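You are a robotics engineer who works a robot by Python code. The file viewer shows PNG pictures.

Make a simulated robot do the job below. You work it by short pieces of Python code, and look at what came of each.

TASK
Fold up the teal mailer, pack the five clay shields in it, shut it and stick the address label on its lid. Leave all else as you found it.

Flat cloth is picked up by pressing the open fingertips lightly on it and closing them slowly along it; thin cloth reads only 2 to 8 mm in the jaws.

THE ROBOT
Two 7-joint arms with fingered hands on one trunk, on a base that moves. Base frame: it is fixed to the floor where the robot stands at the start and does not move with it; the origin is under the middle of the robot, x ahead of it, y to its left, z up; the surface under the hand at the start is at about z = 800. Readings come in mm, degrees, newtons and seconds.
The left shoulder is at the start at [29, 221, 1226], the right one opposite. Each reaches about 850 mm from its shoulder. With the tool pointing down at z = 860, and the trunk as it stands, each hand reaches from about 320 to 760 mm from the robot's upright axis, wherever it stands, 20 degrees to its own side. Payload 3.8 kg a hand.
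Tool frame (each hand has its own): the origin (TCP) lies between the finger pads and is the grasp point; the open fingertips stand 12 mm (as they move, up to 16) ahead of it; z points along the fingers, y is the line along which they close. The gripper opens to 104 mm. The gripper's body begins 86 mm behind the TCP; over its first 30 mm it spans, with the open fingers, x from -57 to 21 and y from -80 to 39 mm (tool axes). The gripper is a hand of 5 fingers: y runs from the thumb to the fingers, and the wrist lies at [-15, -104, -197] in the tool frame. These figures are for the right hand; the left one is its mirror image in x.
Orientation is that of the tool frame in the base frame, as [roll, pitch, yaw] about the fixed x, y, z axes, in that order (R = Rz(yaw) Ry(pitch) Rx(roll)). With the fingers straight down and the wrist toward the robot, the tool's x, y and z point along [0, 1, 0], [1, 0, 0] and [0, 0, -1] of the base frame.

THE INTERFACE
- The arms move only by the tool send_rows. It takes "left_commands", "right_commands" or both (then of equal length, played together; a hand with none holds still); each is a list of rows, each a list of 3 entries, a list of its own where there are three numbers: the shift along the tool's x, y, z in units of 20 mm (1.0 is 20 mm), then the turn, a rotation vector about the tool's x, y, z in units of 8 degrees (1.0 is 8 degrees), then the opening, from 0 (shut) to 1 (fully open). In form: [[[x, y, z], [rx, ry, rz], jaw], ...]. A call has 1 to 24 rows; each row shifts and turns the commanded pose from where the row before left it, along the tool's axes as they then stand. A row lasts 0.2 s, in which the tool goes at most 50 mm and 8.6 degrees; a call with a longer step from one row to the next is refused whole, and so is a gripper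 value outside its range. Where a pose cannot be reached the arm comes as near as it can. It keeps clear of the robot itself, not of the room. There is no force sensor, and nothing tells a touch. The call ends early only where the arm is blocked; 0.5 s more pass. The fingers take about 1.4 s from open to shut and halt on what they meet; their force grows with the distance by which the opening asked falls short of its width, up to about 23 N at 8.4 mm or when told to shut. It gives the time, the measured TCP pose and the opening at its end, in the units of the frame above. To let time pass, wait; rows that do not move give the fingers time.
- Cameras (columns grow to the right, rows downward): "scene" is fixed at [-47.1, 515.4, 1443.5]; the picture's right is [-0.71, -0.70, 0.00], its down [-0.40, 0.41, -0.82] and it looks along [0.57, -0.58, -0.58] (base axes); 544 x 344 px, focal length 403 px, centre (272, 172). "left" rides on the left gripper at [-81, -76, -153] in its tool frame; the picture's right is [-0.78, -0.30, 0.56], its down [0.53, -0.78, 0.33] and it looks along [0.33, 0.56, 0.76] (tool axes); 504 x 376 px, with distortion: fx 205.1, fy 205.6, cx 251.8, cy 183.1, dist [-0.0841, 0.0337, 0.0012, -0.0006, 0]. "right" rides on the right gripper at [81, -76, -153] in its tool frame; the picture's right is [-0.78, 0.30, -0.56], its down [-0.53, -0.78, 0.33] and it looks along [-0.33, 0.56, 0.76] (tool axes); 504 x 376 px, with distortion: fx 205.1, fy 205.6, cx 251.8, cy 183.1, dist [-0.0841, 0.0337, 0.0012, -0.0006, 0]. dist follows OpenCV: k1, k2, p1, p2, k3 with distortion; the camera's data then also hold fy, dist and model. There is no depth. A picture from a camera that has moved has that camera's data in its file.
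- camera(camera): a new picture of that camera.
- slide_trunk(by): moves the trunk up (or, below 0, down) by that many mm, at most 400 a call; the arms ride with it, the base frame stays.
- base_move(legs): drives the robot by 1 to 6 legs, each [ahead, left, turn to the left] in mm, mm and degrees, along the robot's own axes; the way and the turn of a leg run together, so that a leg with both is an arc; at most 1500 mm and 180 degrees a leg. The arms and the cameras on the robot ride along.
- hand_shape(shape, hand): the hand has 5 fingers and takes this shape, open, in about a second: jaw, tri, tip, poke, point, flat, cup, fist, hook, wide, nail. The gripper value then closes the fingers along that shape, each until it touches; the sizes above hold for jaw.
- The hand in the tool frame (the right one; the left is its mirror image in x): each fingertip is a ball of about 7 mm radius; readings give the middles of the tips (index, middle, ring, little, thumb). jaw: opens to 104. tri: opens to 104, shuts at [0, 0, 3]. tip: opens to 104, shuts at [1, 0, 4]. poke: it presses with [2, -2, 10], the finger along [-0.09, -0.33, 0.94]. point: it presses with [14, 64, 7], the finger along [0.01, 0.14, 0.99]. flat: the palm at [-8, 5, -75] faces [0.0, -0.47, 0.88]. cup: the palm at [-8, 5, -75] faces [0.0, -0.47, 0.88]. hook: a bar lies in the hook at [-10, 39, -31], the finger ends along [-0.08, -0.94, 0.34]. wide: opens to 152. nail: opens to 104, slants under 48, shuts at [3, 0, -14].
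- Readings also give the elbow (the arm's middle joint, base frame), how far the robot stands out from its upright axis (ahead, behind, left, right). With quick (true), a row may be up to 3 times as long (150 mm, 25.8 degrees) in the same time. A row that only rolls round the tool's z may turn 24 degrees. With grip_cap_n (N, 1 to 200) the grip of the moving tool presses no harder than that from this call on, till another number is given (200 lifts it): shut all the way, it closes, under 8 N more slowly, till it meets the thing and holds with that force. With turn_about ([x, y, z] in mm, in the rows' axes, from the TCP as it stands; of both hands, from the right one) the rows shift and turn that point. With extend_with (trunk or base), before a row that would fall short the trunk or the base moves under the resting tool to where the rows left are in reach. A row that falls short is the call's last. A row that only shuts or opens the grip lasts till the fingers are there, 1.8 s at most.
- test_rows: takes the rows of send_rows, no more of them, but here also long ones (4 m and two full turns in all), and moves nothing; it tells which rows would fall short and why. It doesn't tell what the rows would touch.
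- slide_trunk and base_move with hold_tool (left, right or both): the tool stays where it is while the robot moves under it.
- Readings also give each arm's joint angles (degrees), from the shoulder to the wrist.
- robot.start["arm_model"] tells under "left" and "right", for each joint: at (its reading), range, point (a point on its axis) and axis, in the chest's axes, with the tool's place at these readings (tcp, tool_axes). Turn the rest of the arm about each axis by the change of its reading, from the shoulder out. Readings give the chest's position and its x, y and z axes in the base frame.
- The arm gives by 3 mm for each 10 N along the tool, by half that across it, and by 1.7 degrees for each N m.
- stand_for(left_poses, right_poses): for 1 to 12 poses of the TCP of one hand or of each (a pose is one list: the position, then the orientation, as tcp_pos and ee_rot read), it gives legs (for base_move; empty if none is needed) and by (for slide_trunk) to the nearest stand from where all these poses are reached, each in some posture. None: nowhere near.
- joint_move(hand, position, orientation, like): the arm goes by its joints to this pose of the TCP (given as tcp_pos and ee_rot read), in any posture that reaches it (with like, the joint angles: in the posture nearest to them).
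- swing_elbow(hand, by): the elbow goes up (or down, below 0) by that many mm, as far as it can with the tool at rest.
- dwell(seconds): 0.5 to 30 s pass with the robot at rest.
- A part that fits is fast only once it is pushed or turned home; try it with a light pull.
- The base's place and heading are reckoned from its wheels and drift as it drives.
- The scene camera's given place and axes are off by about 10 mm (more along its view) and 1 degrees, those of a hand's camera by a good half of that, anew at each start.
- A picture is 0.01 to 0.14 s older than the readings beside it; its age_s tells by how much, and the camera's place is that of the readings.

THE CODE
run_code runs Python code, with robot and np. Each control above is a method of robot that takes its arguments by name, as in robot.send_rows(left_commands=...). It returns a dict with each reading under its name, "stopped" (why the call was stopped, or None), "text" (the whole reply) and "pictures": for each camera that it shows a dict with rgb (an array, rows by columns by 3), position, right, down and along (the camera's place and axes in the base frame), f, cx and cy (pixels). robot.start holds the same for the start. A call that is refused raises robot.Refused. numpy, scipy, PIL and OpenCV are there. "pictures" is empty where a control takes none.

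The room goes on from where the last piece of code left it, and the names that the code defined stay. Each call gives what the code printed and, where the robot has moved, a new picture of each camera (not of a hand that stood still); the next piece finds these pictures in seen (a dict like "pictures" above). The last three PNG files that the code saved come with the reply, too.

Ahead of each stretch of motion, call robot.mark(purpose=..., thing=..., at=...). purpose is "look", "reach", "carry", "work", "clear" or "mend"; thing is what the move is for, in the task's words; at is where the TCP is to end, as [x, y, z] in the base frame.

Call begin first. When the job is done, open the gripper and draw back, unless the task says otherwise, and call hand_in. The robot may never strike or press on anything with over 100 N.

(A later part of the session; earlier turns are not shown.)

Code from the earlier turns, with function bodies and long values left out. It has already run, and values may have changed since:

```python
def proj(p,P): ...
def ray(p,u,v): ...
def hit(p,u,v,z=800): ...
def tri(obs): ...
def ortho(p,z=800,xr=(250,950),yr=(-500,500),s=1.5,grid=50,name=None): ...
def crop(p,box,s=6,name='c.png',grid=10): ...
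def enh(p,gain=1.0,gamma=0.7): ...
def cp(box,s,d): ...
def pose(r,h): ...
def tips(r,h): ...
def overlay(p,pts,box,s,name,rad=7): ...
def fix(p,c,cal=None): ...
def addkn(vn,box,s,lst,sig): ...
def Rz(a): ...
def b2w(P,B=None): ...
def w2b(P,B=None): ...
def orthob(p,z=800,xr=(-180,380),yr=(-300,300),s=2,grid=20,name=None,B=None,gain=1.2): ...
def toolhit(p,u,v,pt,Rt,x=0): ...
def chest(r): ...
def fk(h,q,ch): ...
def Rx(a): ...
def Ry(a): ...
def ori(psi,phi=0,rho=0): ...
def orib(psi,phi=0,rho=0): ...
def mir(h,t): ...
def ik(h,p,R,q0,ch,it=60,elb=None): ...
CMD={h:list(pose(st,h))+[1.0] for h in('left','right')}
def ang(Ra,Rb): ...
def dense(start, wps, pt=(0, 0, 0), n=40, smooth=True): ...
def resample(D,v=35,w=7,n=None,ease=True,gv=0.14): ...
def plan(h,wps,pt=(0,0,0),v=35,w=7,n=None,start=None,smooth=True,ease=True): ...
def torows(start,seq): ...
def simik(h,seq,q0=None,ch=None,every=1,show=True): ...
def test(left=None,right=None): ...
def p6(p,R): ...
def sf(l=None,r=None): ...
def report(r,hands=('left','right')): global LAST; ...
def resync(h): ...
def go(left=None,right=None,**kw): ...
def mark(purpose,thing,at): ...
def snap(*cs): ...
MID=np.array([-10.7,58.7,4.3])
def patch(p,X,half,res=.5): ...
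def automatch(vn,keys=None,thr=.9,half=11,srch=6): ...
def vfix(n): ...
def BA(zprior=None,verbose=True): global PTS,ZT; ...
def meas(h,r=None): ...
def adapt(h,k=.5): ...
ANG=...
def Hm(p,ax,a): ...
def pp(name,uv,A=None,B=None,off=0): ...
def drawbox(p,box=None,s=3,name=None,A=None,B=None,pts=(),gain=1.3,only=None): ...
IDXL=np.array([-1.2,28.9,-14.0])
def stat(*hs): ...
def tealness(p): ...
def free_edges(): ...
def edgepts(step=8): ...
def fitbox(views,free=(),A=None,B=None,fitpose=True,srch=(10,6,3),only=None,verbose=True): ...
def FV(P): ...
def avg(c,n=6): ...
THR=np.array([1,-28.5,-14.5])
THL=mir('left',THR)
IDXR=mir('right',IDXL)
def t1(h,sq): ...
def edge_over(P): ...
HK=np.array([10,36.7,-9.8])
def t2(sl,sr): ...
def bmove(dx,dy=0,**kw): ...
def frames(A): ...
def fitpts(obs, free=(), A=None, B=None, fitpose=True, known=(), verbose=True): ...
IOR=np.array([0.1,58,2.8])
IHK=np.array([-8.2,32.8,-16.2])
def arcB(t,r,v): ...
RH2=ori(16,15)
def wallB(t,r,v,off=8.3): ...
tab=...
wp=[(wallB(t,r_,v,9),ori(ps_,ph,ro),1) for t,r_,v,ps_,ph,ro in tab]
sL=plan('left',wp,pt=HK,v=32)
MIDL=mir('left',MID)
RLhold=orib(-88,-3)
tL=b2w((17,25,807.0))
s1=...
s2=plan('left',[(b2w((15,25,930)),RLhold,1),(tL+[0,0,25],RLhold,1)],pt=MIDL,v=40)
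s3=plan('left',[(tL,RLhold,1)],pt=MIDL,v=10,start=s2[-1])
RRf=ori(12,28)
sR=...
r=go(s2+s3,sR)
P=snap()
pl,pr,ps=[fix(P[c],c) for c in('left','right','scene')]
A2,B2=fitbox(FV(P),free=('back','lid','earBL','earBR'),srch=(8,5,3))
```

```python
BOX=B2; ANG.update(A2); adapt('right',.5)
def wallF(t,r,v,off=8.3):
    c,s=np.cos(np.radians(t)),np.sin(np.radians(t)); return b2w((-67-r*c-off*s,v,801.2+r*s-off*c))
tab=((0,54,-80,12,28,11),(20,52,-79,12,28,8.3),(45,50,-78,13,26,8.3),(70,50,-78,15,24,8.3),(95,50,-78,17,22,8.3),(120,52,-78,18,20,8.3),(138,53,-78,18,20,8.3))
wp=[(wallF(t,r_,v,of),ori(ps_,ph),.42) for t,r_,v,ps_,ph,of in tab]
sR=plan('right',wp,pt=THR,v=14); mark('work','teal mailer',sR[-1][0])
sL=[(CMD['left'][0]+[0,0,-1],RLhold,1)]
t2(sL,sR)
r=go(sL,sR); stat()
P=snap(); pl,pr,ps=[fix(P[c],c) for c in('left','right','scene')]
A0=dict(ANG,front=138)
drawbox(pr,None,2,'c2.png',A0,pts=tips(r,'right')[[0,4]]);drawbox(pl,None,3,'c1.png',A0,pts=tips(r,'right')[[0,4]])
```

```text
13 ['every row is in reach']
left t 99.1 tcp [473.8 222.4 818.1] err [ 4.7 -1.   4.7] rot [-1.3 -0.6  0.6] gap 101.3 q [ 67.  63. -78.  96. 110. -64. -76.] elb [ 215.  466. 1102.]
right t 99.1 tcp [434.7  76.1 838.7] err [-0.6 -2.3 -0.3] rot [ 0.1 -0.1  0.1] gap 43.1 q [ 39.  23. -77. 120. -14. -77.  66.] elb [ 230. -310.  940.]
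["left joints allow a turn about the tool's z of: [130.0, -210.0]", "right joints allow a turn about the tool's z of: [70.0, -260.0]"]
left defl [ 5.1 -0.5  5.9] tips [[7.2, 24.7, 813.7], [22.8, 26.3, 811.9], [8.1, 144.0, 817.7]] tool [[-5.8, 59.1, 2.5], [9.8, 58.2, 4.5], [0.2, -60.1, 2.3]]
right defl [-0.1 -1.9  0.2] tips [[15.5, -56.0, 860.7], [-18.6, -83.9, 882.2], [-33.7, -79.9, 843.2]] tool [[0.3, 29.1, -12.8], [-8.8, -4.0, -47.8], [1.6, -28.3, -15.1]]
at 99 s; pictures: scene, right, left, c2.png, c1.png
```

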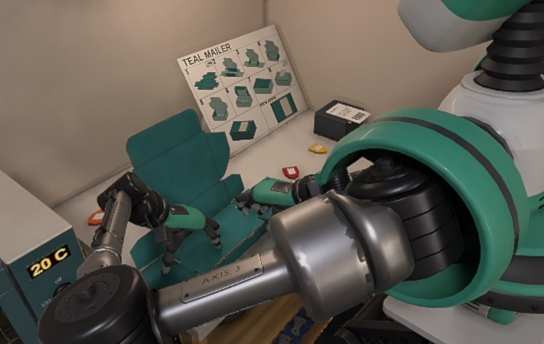

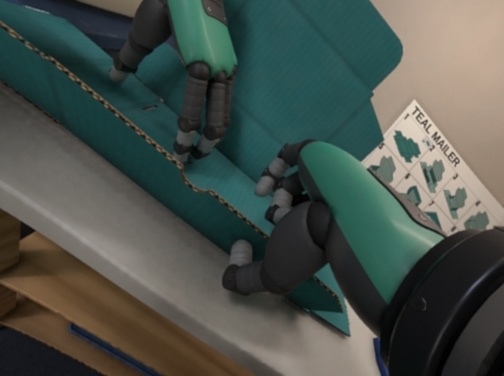

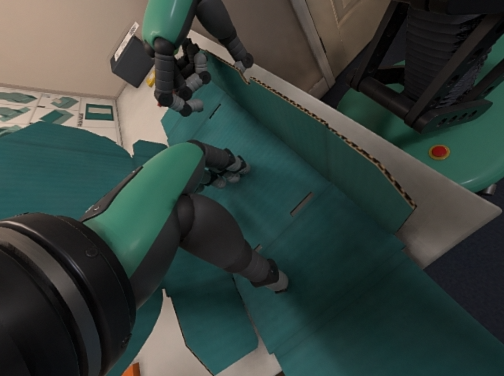

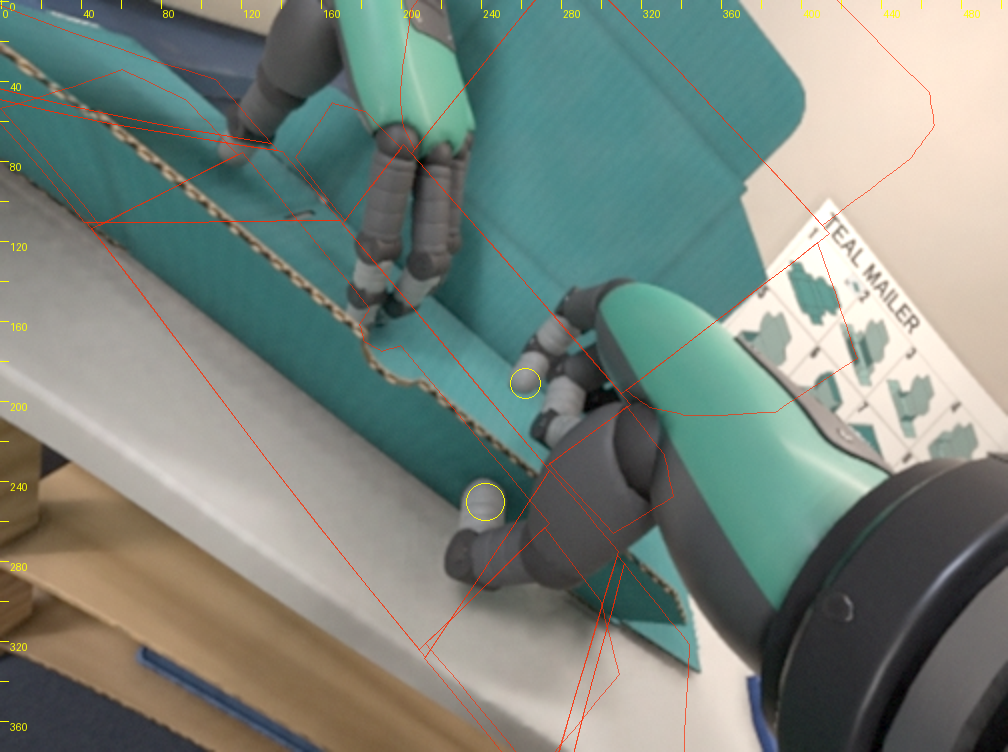

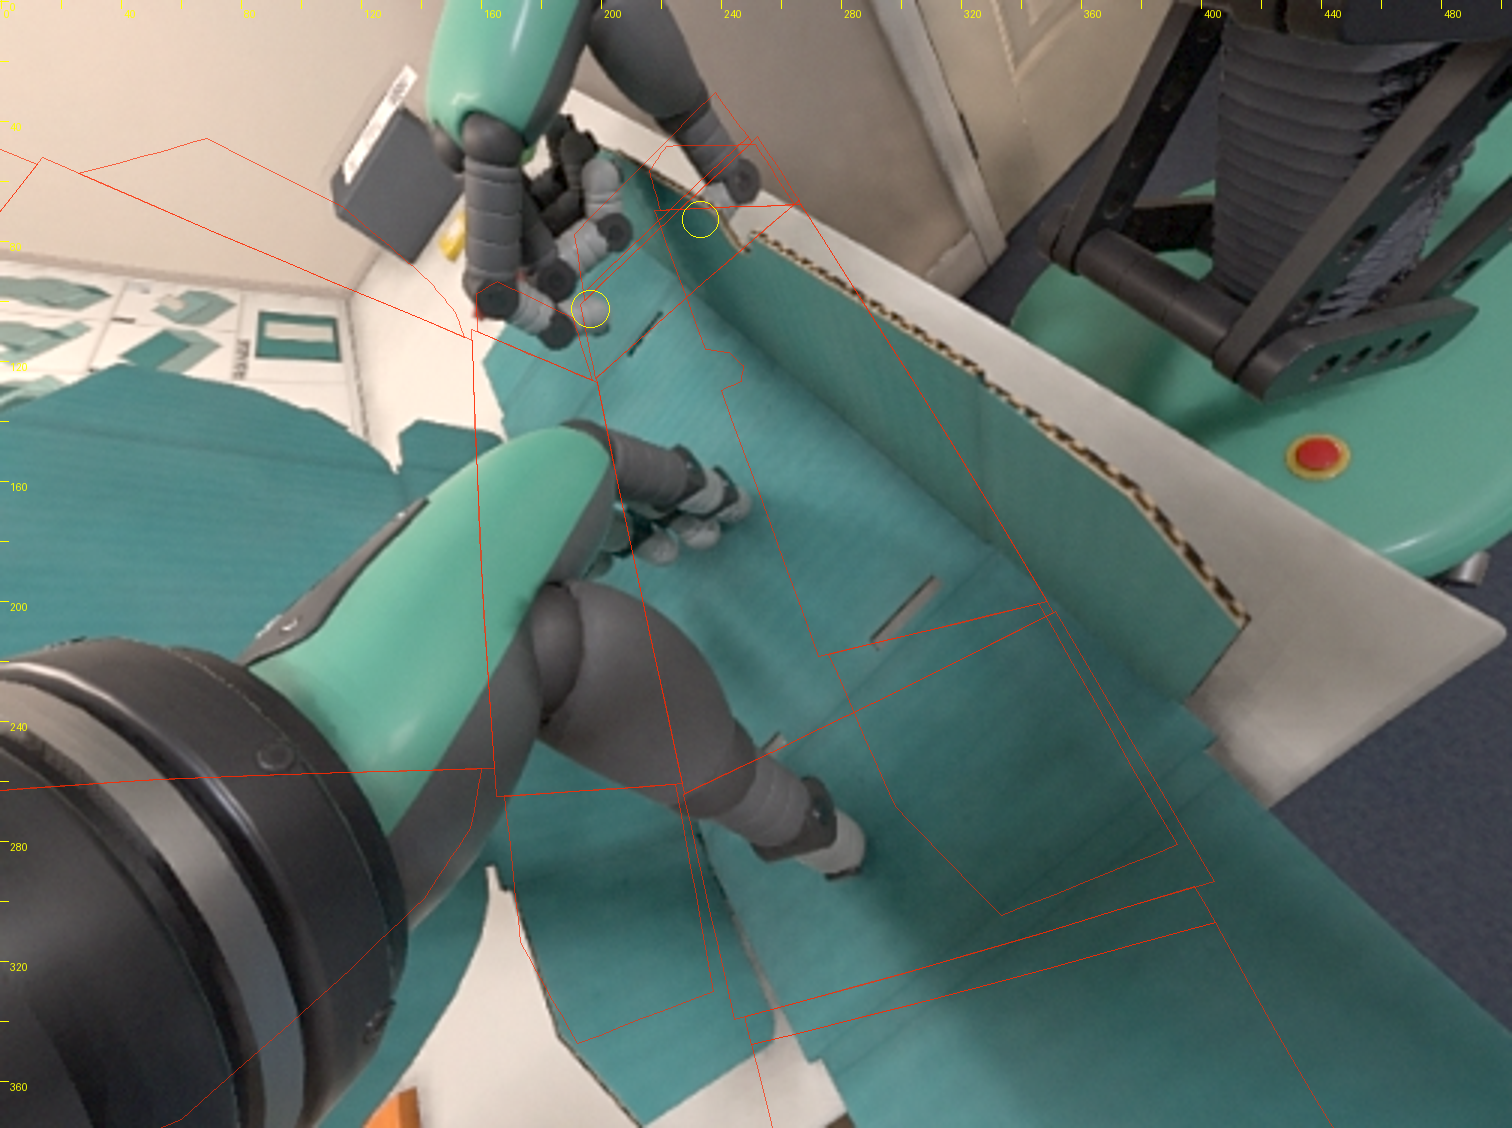

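```python
ob=[(pl,'base',(-49,102),(311.5,192.3)),(pl,'base',(-21,102),(291,213.3)),(pl,'base',(-49,-102),(220,104)),(pl,'base',(-21,-102),(210,117.5)),(pl,'earFL',(-116,167.5),(416,206)),(pl,'front',(-133.5,10.5),(251,77.5)),
 (pr,'inR',(-61,-247.5),(350,336)),(pr,'earFR',(-116,-167.5),(342,310)),(pr,'lid',(263.5,-97),(373,94)),(pl,'earBL',(70,167.5),(257.5,348))]
A2,B2=fitpts(ob,('front','back','lid'),dict(ANG,front=90),dict(c=BOX['c'],a=5))
A2,B2=fitbox(FV(P),free=('front','back','lid'),A=A2,B=B2,srch=(6,3))
drawbox(pr,None,2,'c2.png',A2,B2,pts=tips(r,'right')[[0,4]]);drawbox(pl,None,2,'c1.png',A2,B2,pts=tips(r,'right')[[0,4]])
BOX=B2; ANG.update(A2); stat()
```

```text
res [1.4 1.  1.1 1.2 1.7 0.4 3.3 2.5 0.3 3.8] c [482.7 137.2] a 7.92 {'front': 72.1, 'back': 76.8, 'lid': -6.1}
n [82, 92, 133] med 0.63 c [483.3 138.6] a 7.64 {'front': np.float64(73.0), 'back': np.float64(74.9), 'lid': np.float64(-1.9)}
left defl [ 4.7 -1.9  5.9] tips [[-18.6, 28.6, 813.7], [-3.2, 25.6, 811.9], [16.9, 142.5, 817.7]] tool [[-5.8, 59.1, 2.5], [9.8, 58.2, 4.5], [0.2, -60.1, 2.3]]
right defl [-0.7 -1.8  0.2] tips [[-34.0, -51.1, 860.7], [-74.7, -67.9, 882.2], [-88.0, -59.7, 843.2]] tool [[0.3, 29.1, -12.8], [-8.8, -4.0, -47.8], [1.6, -28.3, -15.1]]
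at 99 s; pictures: c2.png, c1.png
```

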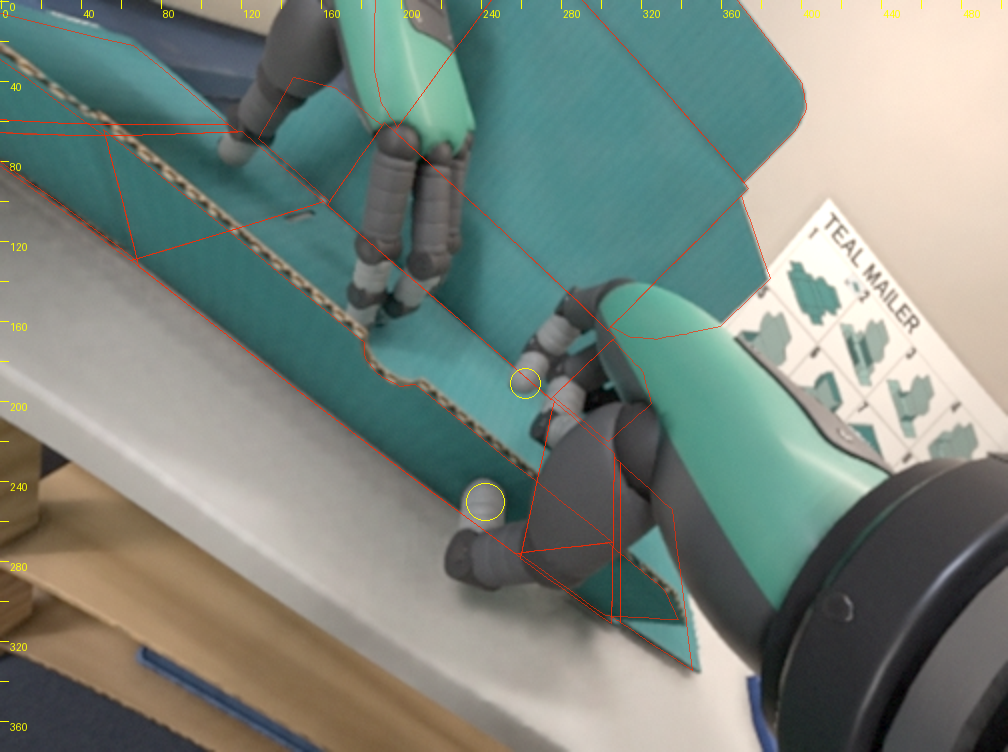

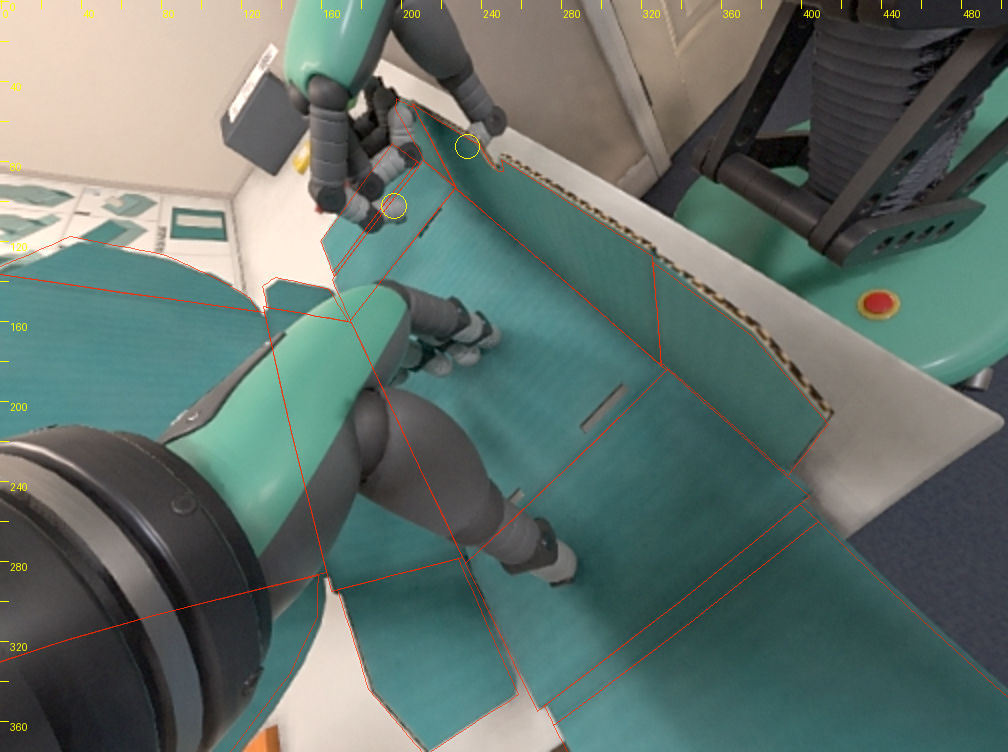

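```python
RLhold=orib(-90,-4); tL=b2w((24,6,802.5))
mark('mend','teal mailer',tL-RLhold@MIDL)
RRf=orib(12,26)
sR=plan('right',[(wallF(55,50,-58),orib(12,24),.42),(wallF(22,53,-54),RRf,.42)],pt=THR,v=16)
cur=CMD['left'][0]+CMD['left'][1]@MIDL
sL=[tuple(CMD['left'])]*(len(sR)-1)
sL+=plan('left',[(cur+[2,-1,12],CMD['left'][1],1),(tL+[0,0,17],RLhold,1)],pt=MIDL,v=16)
t2(sL,sR)
r=go(sL,sR); stat(); adapt('left',.5); adapt('right',.5)
P=snap(); pl,pr,ps=[fix(P[c],c) for c in('left','right','scene')]
A2,B2=fitbox(FV(P),free=('front','back','lid'),A=dict(ANG,front=32),srch=(12,8,5,3))
drawbox(pr,None,2,'c2.png',A2,B2,pts=tips(r,'right')[[0,4]]);drawbox(pl,None,2,'c1.png',A2,B2,pts=tips(r,'right')[[0,4]])
```

```text
8 ['every row is in reach']
left t 101.4 tcp [489.9 204.4 827.4] err [ 1.9  0.3 -0.5] rot [-0.1 -0.  -0.1] gap 100.7 q [ 69.  62. -78.  99. 103. -58. -56.] elb [ 216.  464. 1103.]
right t 101.4 tcp [403.1  77.8 812.2] err [ 0.3 -1.3 -0.6] rot [ 0.2 -0.   0.2] gap 42.8 q [ 34.  26. -83. 120. -28. -73.  73.] elb [ 203. -323.  931.]
["left joints allow a turn about the tool's z of: [140.0, -190.0]", "right joints allow a turn about the tool's z of: [90.0, -110.0]"]
left defl [1.2 0.1 0.1] tips [[9.3, 5.5, 820.9], [26.3, 5.7, 819.5], [15.6, 124.4, 829.2]] tool [[-5.8, 59.1, 2.5], [11.2, 59.0, 3.9], [0.2, -60.1, 2.3]]
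right defl [-0.7 -0.6 -0.3] tips [[-67.6, -45.1, 836.5], [-109.8, -63.6, 853.3], [-120.6, -55.4, 812.4]] tool [[0.3, 29.1, -12.8], [-8.8, -4.0, -47.8], [1.3, -30.0, -14.9]]
n [97, 46, 124] med 0.49 c [482.  139.8] a 8.15 {'front': np.float64(37.1), 'back': np.float64(74.9), 'lid': np.float64(0.0)}
at 101 s; pictures: scene, right, left, c2.png, c1.png
```

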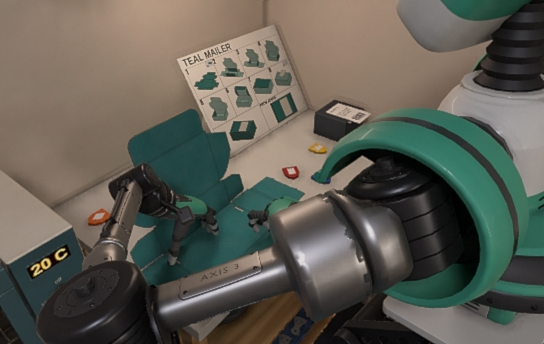

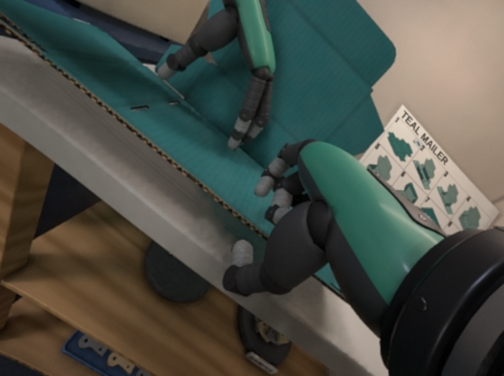

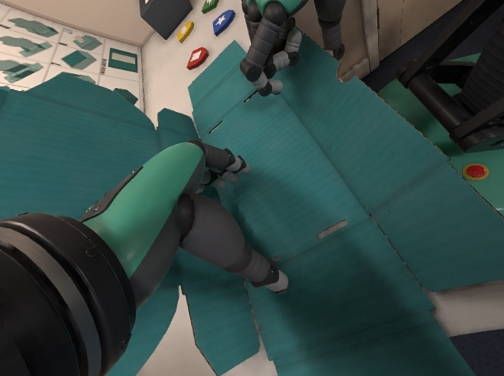

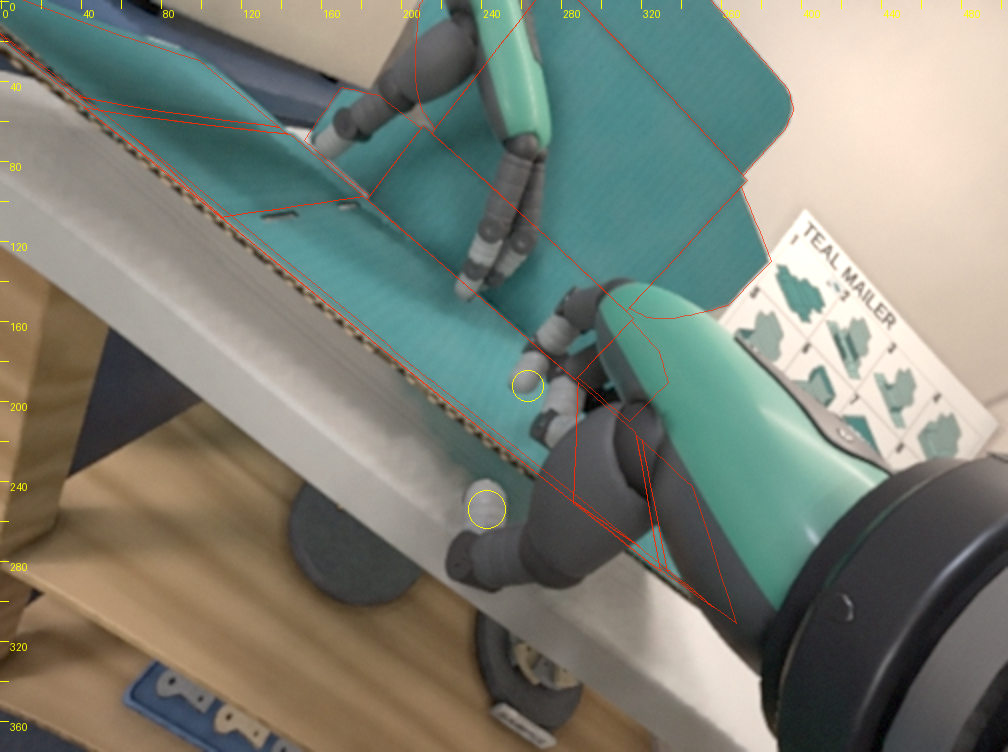

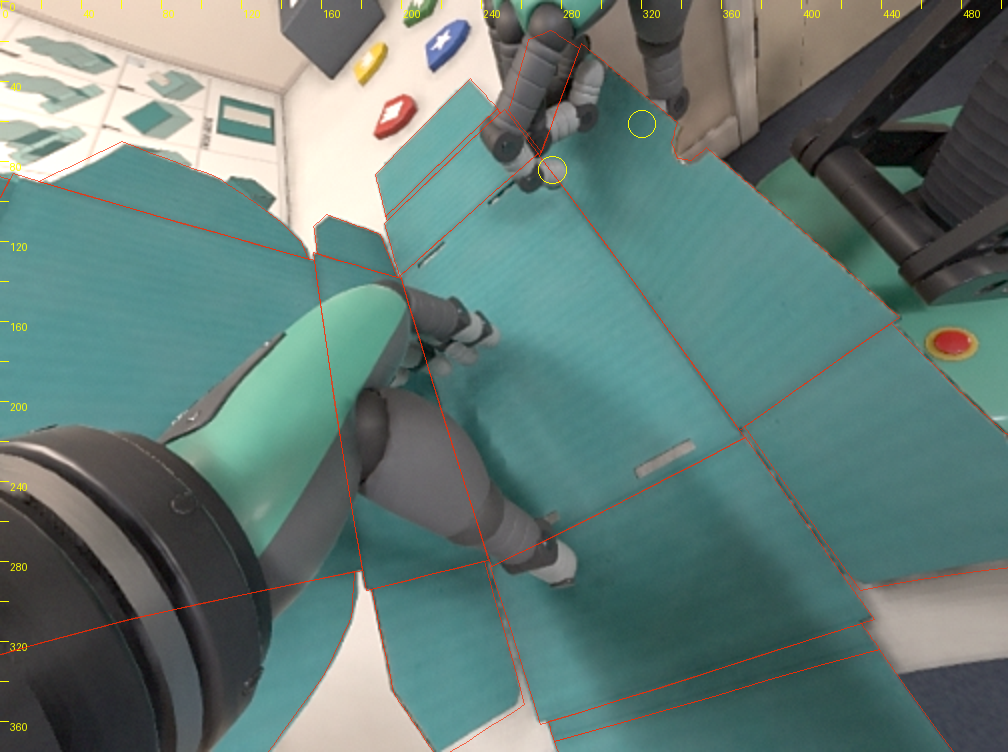

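```python
BOX=B2; ANG.update(A2)
tL=b2w((24,6,803)); RLhold=orib(-90,-4)
sL=plan('left',[(tL,RLhold,1)],pt=MIDL,v=7)
tab=((37,54,-54,12,26),(60,55,-53,12,25),(85,55,-52,12,23),(110,55,-52,12,21),(138,55,-52,12,20))
sR=[tuple(CMD['right'])]*(len(sL)-1)+plan('right',[(wallF(t,r_,v),orib(ps_,ph),.42) for t,r_,v,ps_,ph in tab],pt=THR,v=12); mark('work','teal mailer',sR[-1][0])
t2(sL,sR)
r=go(sL,sR); stat()
P=snap(); pl,pr,ps=[fix(P[c],c) for c in('left','right','scene')]
A0=dict(ANG,front=136)
drawbox(pr,None,2,'c2.png',A0,pts=tips(r,'right')[[0,4]]);drawbox(pl,None,3,'c1.png',A0,pts=tips(r,'right')[[0,4]])
```

```text
14 ['every row is in reach']
left t 104.6 tcp [491.1 204.5 816.4] err [ 5.  -0.8  5. ] rot [-1.3 -1.   0.6] gap 101.3 q [ 69.  63. -81.  98. 104. -54. -58.] elb [ 214.  467. 1104.]
right t 104.6 tcp [487.6  94.4 843.8] err [-0.6  0.6  3.5] rot [-0.2 -0.2 -0. ] gap 43.0 q [ 44.  19. -73. 110.  -7. -71.  62.] elb [ 253. -290.  954.]
["left joints allow a turn about the tool's z of: [140.0, -160.0]", "right joints allow a turn about the tool's z of: [70.0, -240.0]"]
left defl [ 4.7 -1.8  5.6] tips [[13.1, 3.8, 811.1], [29.6, 3.4, 809.6], [17.7, 122.9, 816.8]] tool [[-5.8, 59.1, 2.5], [10.7, 59.8, 4.2], [0.2, -60.1, 2.3]]
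right defl [-0.6  0.6  3.6] tips [[21.5, -40.6, 865.8], [-18.9, -58.3, 887.3], [-31.8, -50.5, 849.1]] tool [[0.3, 29.1, -12.8], [-8.8, -4.0, -47.8], [1.7, -27.5, -15.7]]
at 105 s; pictures: scene, right, left, c2.png, c1.png
```

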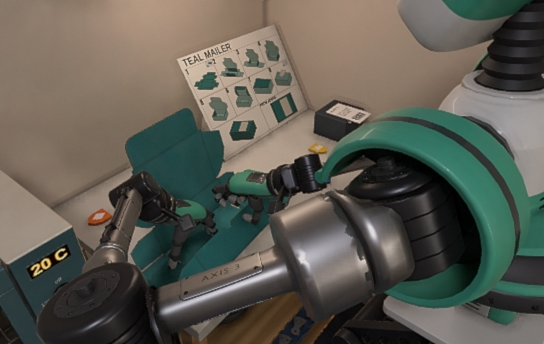

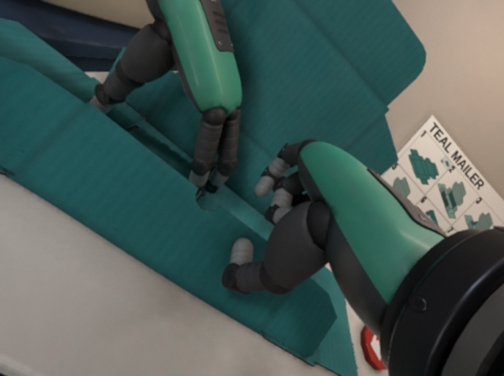

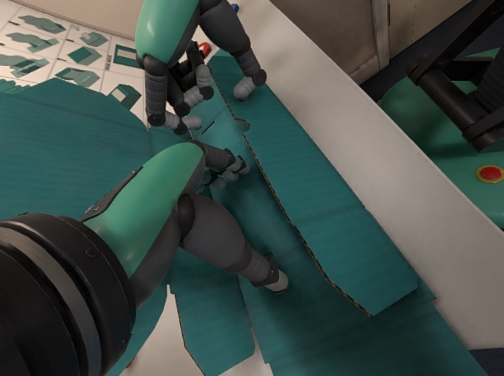

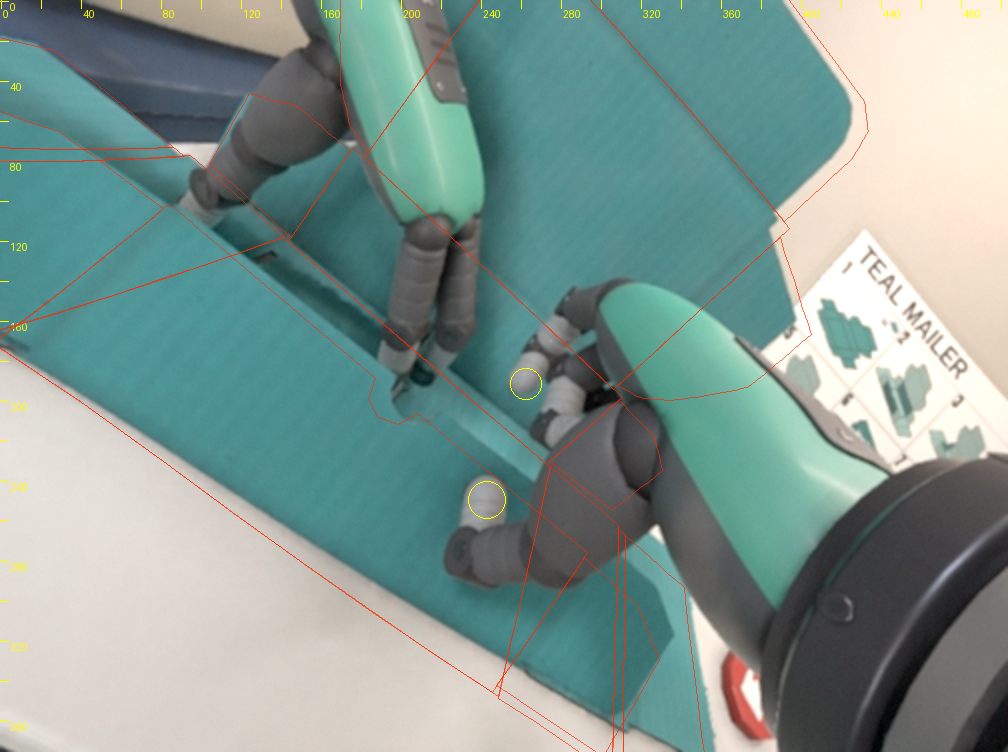

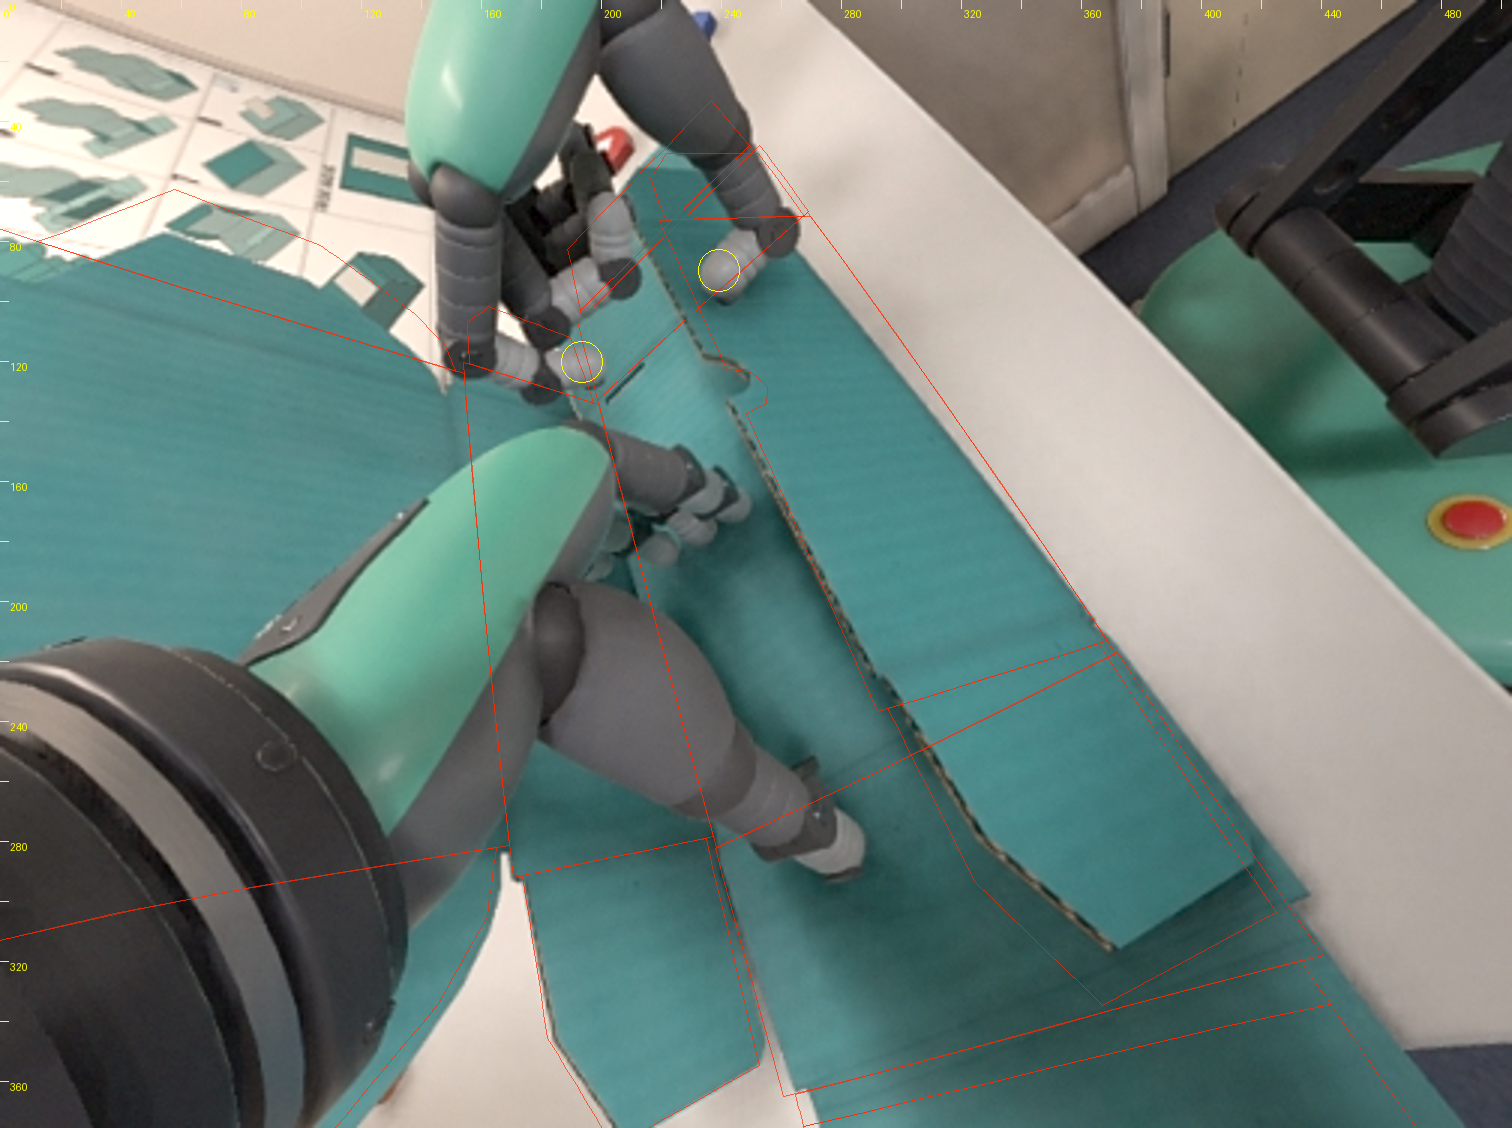

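```python
ob=[(pl,'base',(21,-102),(214,121)),(pl,'base',(49,-102),(202.5,133.3)),(pl,'earFL',(-116,167.5),(371.5,315)),(pl,'earFL',(-129,142),(326,278)),(pl,'front',(-133.5,10.5),(242.5,133.5)),(pl,'front',(-133.5,-10.5),(234,118)),
 (pl,'outL',(-67.5,176),(436,298)),(pl,'outL',(67.5,176),(265,363)),(pr,'earFR',(-116,-167.5),(337,317)),(pr,'lid',(263.5,-97),(389,111)),(pl,'back',(133.5,97),(168,283.5))]
A2,B2=fitpts(ob,('front','back','lid','earFL','earFR'),dict(ANG,front=130),BOX)
drawbox(pl,None,2,'c1.png',A2,B2,pts=tips(r,'right')[[0,4]])
print(w2b(tips(r,'right'),B2).round(1)[[0,4]],w2b(tips(r,'left'),B2).round(1)[[0,1,4]])
```

```text
res [0.6 1.1 1.2 0.7 1.1 1.2 1.1 0.4 0.6 1.4 0.2] c [489.4 135.8] a 11.91 {'front': 132.1, 'back': 71.9, 'lid': 4.9, 'earFL': -1.0, 'earFR': -2.3}
[[ 12.3 -36.5 865.8]
 [-41.5 -42.9 849.1]] [[  6.9   8.3 811.1]
 [ 23.4   6.8 809.6]
 [ 19.3 126.9 816.8]]
at 105 s; pictures: c1.png
```

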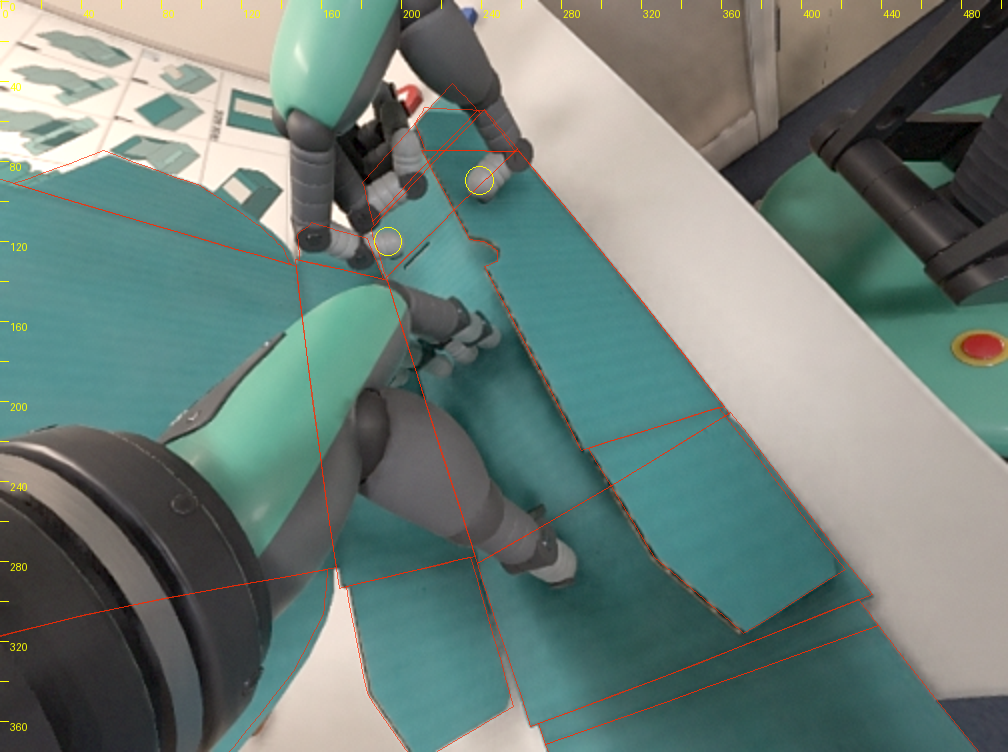

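```python
BOX=dict(B2) if isinstance(B2,dict) else B2
ANG.update(A2)
print(BOX); print(ANG)
print(CMD)
P=snap()
print(P.keys())
```

```text
{'c': array([489.43388691, 135.8027677 ,   0.        ]), 'a': np.float64(11.907889772165687)}
{'front': np.float64(132.05372294517767), 'back': np.float64(71.89794201833054), 'lid': np.float64(4.857314606269016), 'tuck': np.float64(-0.6395720111660169), 'wingL': 0, 'wingR': 0, 'earFL': np.float64(-0.9904772083444484), 'earFR': np.float64(-2.303934973769311), 'earBL': np.float64(-3.305002583659915), 'earBR': np.float64(-5.5784705904355505), 'outL': 0, 'outR': 0, 'topL': 0, 'topR': 0, 'inL': 0, 'inR': 0, 'dz': 0, 'pit': 0, 'rol': 0}
{'left': [array([486.06994921, 205.25215944, 811.38423042]), array([[ 0.98990055,  0.1414182 , -0.00988892],
       [ 0.14176353, -0.9874892 ,  0.06905197],
       [ 0.        , -0.06975647, -0.99756405]]), np.float64(1.0)], 'right': [array([488.16673862,  93.78770126, 840.29231648]), array([[-0.34447755,  0.88217832,  0.32108665],
       [ 0.93879455,  0.32370301,  0.11781826],
       [-0.        ,  0.34202014, -0.93969262]]), np.float64(0.42)]}
dict_keys(['left', 'right', 'scene'])
at 105 s; pictures: none, as the robot has not moved
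```

```python
F=FV(P) if False else None
print(MID,MIDL,THR,THL,IDXL,IDXR,IOR,HK,IHK)
from PIL import Image
for k in ['scene','left','right']:
    im=Image.fromarray(np.asarray(P[k]['rgb']).astype(np.uint8)); im=im.resize((im.width*2,im.height*2),Image.LANCZOS); im.save(k+'.png')
```

```text
[-10.7  58.7   4.3] [10.7 58.7  4.3] [  1.  -28.5 -14.5] [ -1.  -28.5 -14.5] [ -1.2  28.9 -14. ] [ -1.2  28.9 -14. ] [ 0.1 58.   2.8] [10.  36.7 -9.8] [ -8.2  32.8 -16.2]
at 105 s; pictures: scene.png, left.png, right.png
```

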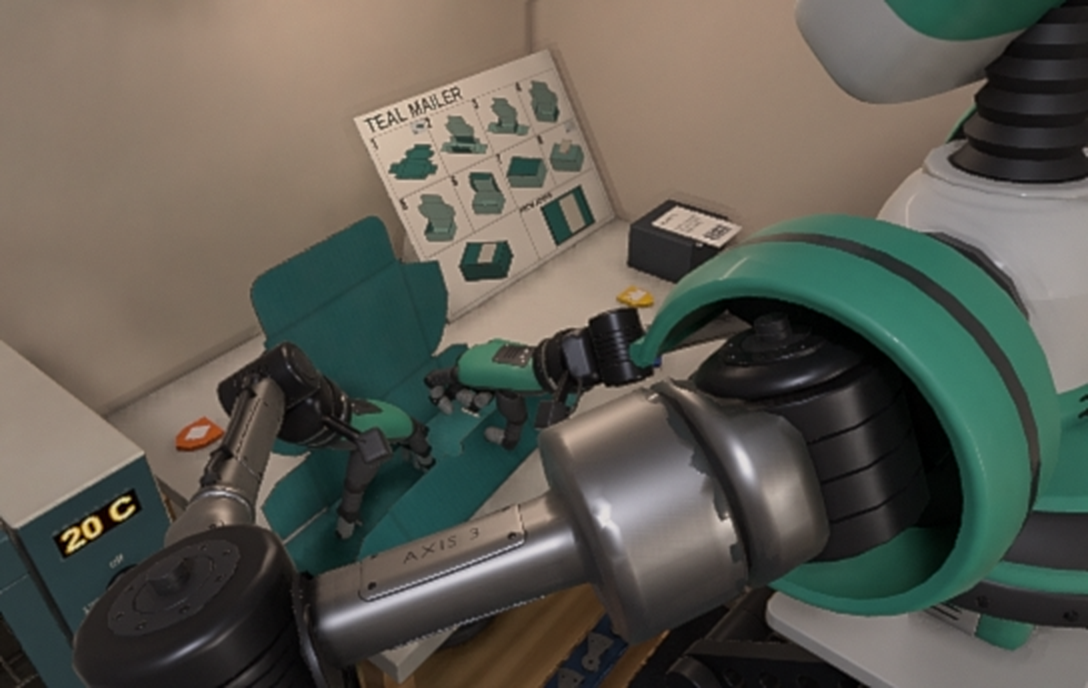

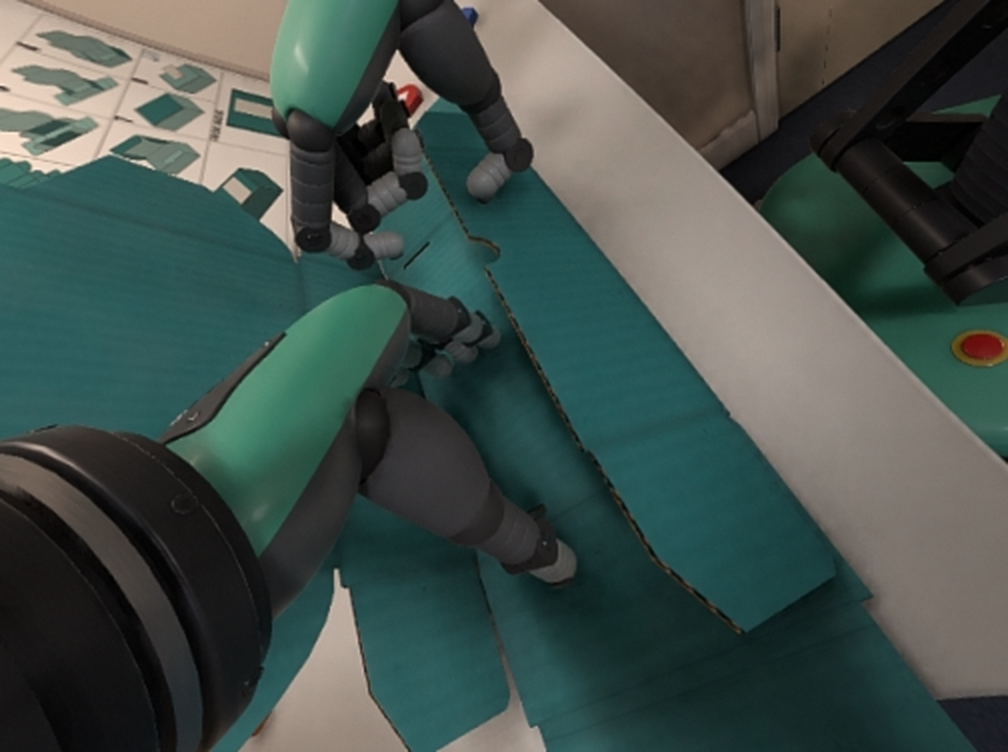

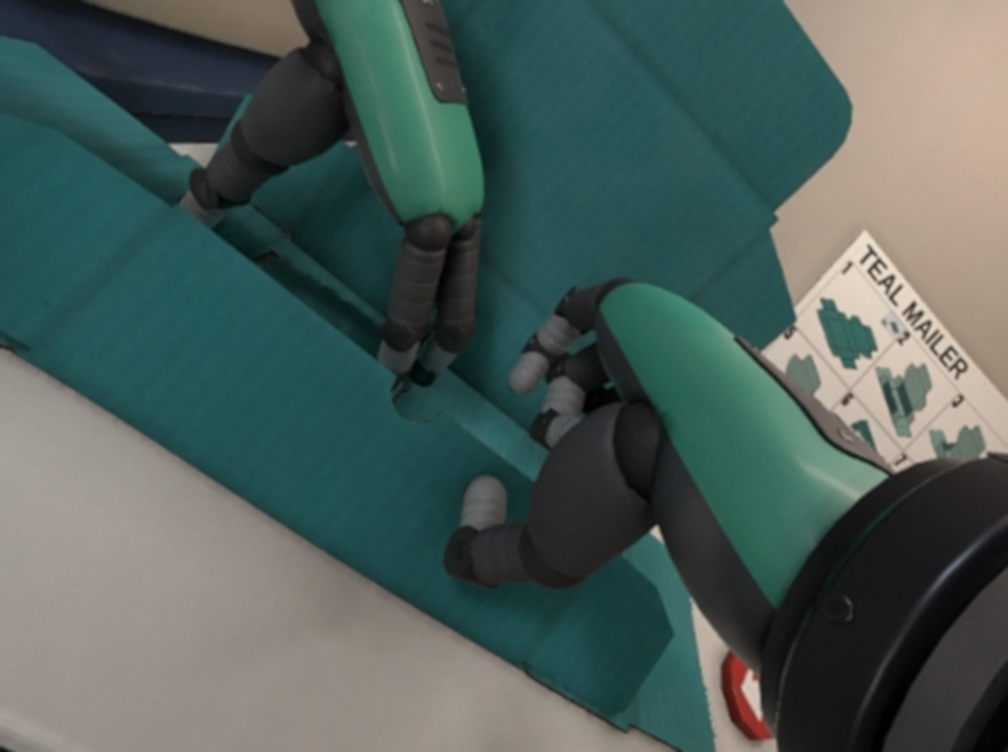

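```python
def ept(name,al,r,s,wall,off=-8.4,B=None):
    A=dict(ANG); A[name]=al; A['front' if name[3]=='F' else 'back']=wall
    return pp(name,((-1 if name[3]=='F' else 1)*(67+r),(-1 if name[4]=='R' else 1)*(105+s)),A,B,off)
for al in(0,45,90,140): print(al,w2b(ept('earBR',al,45,40,73)).round(1),w2b(ept('earFR',al,45,40,73)).round(1))
print('thumb cmd',w2b(CMD['right'][0]+CMD['right'][1]@THR).round(1), [w2b(wallF(t,53,-43)).round(1) for t in(132,135,140,145)])
BN=dict(c=np.array([448.,146,0]),a=-8.)
for psi in(-25,-52):
    R=ori(psi+BN['a'],-3); p=b2w((-8,25,803),BN)-R@MIDL
    print(psi); simik('left',plan('left',[(p,R,1)]),every=100)
```

```text
0 [  88.2 -145.   842.6] [ -88.2 -145.   842.6]
45 [  58.8 -139.2  851.6] [ -58.8 -139.2  851.6]
90 [  41.9 -113.4  856.7] [ -41.9 -113.4  856.7]
140 [ 49.4 -79.8 854.4] [-49.4 -79.8 854.4]
thumb cmd [-41.5 -44.4 844.2] [array([-37.7, -43. , 846.1]), array([-35.4, -43. , 844.5]), array([-31.7, -43. , 841.6]), array([-28.3, -43. , 838.4])]
-25
0 [479. 204. 811.] q [ 68.  64. -82. 101. 101. -52. -52.] e0.0 elb [ 210.  470. 1105.] wr [ 475.  296. 1015.]
7 [389. 195. 810.] q [ 60.  81. -87. 134.  41. -42.  37.] e0.0 elb [ 133.  504. 1131.] wr [ 318.  259. 1013.]
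-52
0 [476. 207. 811.] q [ 68.  65. -82. 102. 101. -52. -53.] e0.0 elb [ 208.  471. 1105.] wr [ 473.  299. 1015.]
4 [405. 217. 810.] q [ 64.  81. -86. 123.  83. -38. -23.] e0.0 elb [ 138.  503. 1135.] wr [ 371.  306. 1013.]
at 105 s; pictures: none, as the robot has not moved
```

```python
Rr=CMD['right'][1]
s1=plan('right',[(wallF(143,52,-44),Rr,.42)],pt=THR,n=3,ease=False); s1+=[s1[-1]]
s2=plan('right',[(wallF(t,53,-44),Rr,.42) for t in(120,100,80,64)]+[(b2w((-103,-48,882)),Rr,.42)],pt=THR,v=22,start=s1[-1])
s3=plan('right',[(b2w((0,-130,908)),orib(35,14),.8),(b2w((80,-186,882)),orib(56,8),1),(b2w((110,-168,852)),orib(58,8),1),(b2w((106,-143,845)),orib(58,8),1)],pt=IOR,v=32,start=s2[-1])
sR=s1+s2+s3
Rl=ori(-25+BN['a'],-3)
l1=plan('left',[(b2w((20,10,850)),CMD['left'][1],1),(b2w((5,22,888)),orib(-85,-3),1),(b2w((-8,25,892),BN),Rl,1)],pt=MIDL,n=len(s3))
sL=[CMD['left']]*(len(s1)+len(s2))+l1
print(len(s1),len(s2),len(s3))
t2(sL,sR)
simik('right',sR,every=3)
for a,b in zip(sL,sR):
    cl=a[0]+a[1]@[-81,-76,-153]; cr=b[0]+b[1]@[81,-76,-153]
    print(w2b(cl).round(),w2b(cr).round(),round(np.linalg.norm(cl-cr)))
```

```text
4 7 12
23 ['every row is in reach']
0 [492.  95. 839.] q [ 44.  19. -73. 109.  -7. -70.  63.] e0.0 elb [ 253. -292.  954.] wr [341.  24. 988.]
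3 [499.  96. 835.] q [ 45.  19. -73. 107.  -7. -68.  63.] e0.0 elb [ 255. -289.  954.] wr [349.  25. 985.]
6 [458.  88. 850.] q [ 42.  21. -75. 117.  -9. -75.  63.] e0.0 elb [ 243. -302.  950.] wr [ 307.   17. 1000.]
9 [429.  78. 869.] q [ 41.  23. -75. 124. -10. -80.  63.] e0.0 elb [ 236. -312.  948.] wr [ 279.    7. 1018.]
12 [437.  35. 888.] q [ 44.  36. -70. 131.   5. -70.  55.] e0.0 elb [ 235. -370.  980.] wr [ 304.  -55. 1043.]
15 [480. -36. 897.] q [ 56.  54. -67. 124.  46. -45.  24.] e0.0 elb [ 228. -441. 1057.] wr [ 392. -156. 1064.]
18 [558. -77. 885.] q [ 67.  49. -71.  98.  87. -45. -23.] e0.0 elb [ 262. -423. 1077.] wr [ 508. -204. 1062.]
21 [610. -50. 842.] q [ 68.  33. -71.  74.  96. -49. -44.] e0.0 elb [ 305. -357. 1058.] wr [ 579. -178. 1023.]
22 [603. -37. 840.] q [ 68.  32. -72.  76.  94. -48. -41.] e0.0 elb [ 306. -355. 1057.] wr [ 572. -165. 1020.]
[-66. 139. 969.] [-140.   22.  956.] 140
[-66. 139. 969.] [-137.   22.  955.] 138
[-66. 139. 969.] [-133.   22.  953.] 136
[-66. 139. 969.] [-133.   22.  953.] 136
[-66. 139. 969.] [-140.   22.  959.] 139
[-66. 139. 969.] [-157.   22.  967.] 148
[-66. 139. 969.] [-175.   22.  968.] 160
[-66. 139. 969.] [-193.   22.  963.] 173
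[-66. 139. 969.] [-204.   20.  968.] 183
[-66. 139. 969.] [-205.   18.  987.] 185
[-66. 139. 969.] [-206.   18.  996.] 187
[-64. 139. 983.] [-208.   -2. 1001.] 203
[ -63.  139. 1010.] [-210.  -45. 1010.] 235
[ -75.  139. 1034.] [-206.  -87. 1017.] 262
[ -96.  140. 1052.] [-196. -128. 1023.] 288
[-113.  134. 1053.] [-181. -165. 1027.] 308
[-130.  127. 1054.] [-158. -197. 1028.] 327
[-144.  119. 1055.] [-132. -224. 1027.] 345
[-158.  110. 1055.] [-104. -248. 1023.] 364
[-170.  100. 1056.] [ -73. -269. 1017.] 383
[-180.   88. 1056.] [ -50. -265.  999.] 381
[-188.   76. 1056.] [ -41. -245.  983.] 361
[-192.   69. 1056.] [ -44. -231.  981.] 343
at 105 s; pictures: scene
```

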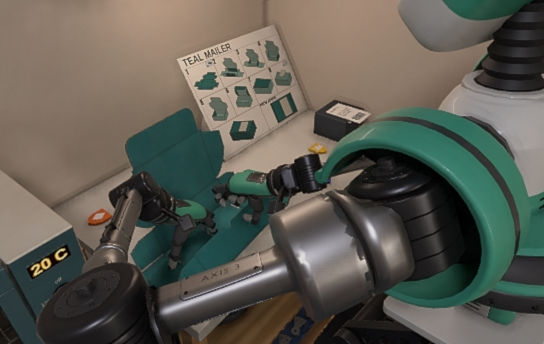

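```python
mark('work','teal mailer front wall',s2[-1][0])
r=go(None,s1+s2)
mark('reach','teal mailer right back ear',s3[-1][0])
r=go(l1,s3)
P=snap(); V=FV(P)
A=dict(ANG); A['front']=76
A2,B2=fitbox(V,free=('front','back','lid','earBR','earFR'),A=A)
for k,p in zip(P,V): drawbox(p,s=2,name=k+'.png',A=A2,B=B2,pts=list(tips(r,'right'))+list(tips(r,'left')))
print(r['right_fingertips'])
```

```text
left t 107.4 tcp [489.  204.  817.6] err [ 2.9 -1.3  6.2] rot [-1.4 -0.8  0.1] gap 101.3 q [ 69.  62. -81.  98. 104. -54. -58.] elb [ 216.  465. 1099.]
right t 107.4 tcp [428.4  78.  879.2] err [-0.3  0.4  1.1] rot [-0.2 -0.2 -0. ] gap 42.5 q [ 42.  23. -75. 125.  -8. -82.  63.] elb [ 243. -309.  952.]
["right joints allow a turn about the tool's z of: [60.0, -260.0]"]
left t 111.0 tcp [388.1 194.1 898.3] err [-0.7 -0.6 -1.1] rot [-0.2 -0.2  0.2] gap 101.3 q [ 69.  88. -78. 143.  60. -50.  30.] elb [ 109.  514. 1159.]
right t 111.0 tcp [603.1 -35.9 840.7] err [0.2 0.7 1. ] rot [ 0.1  0.2 -0.1] gap 96.4 q [ 67.  32. -70.  76.  93. -49. -41.] elb [ 305. -356. 1056.]
["left joints allow a turn about the tool's z of: [210.0, 0.0]", "right joints allow a turn about the tool's z of: [180.0, -60.0]"]
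n [192, 74, 184] med 0.58 c [488.6 134.7] a 12.40 {'front': np.float64(68.6), 'back': np.float64(72.0), 'lid': np.float64(2.5), 'earBR': np.float64(-6.1), 'earFR': np.float64(-2.2)}
[[-0.3, 56.9, 3.3], [-8.8, -4.0, -47.8], [-24.3, -7.0, -55.9], [-36.4, -7.7, -62.6], [-0.4, -60.2, -0.2]]
at 112 s; pictures: scene, right, left, left.png, right.png, scene.png
```

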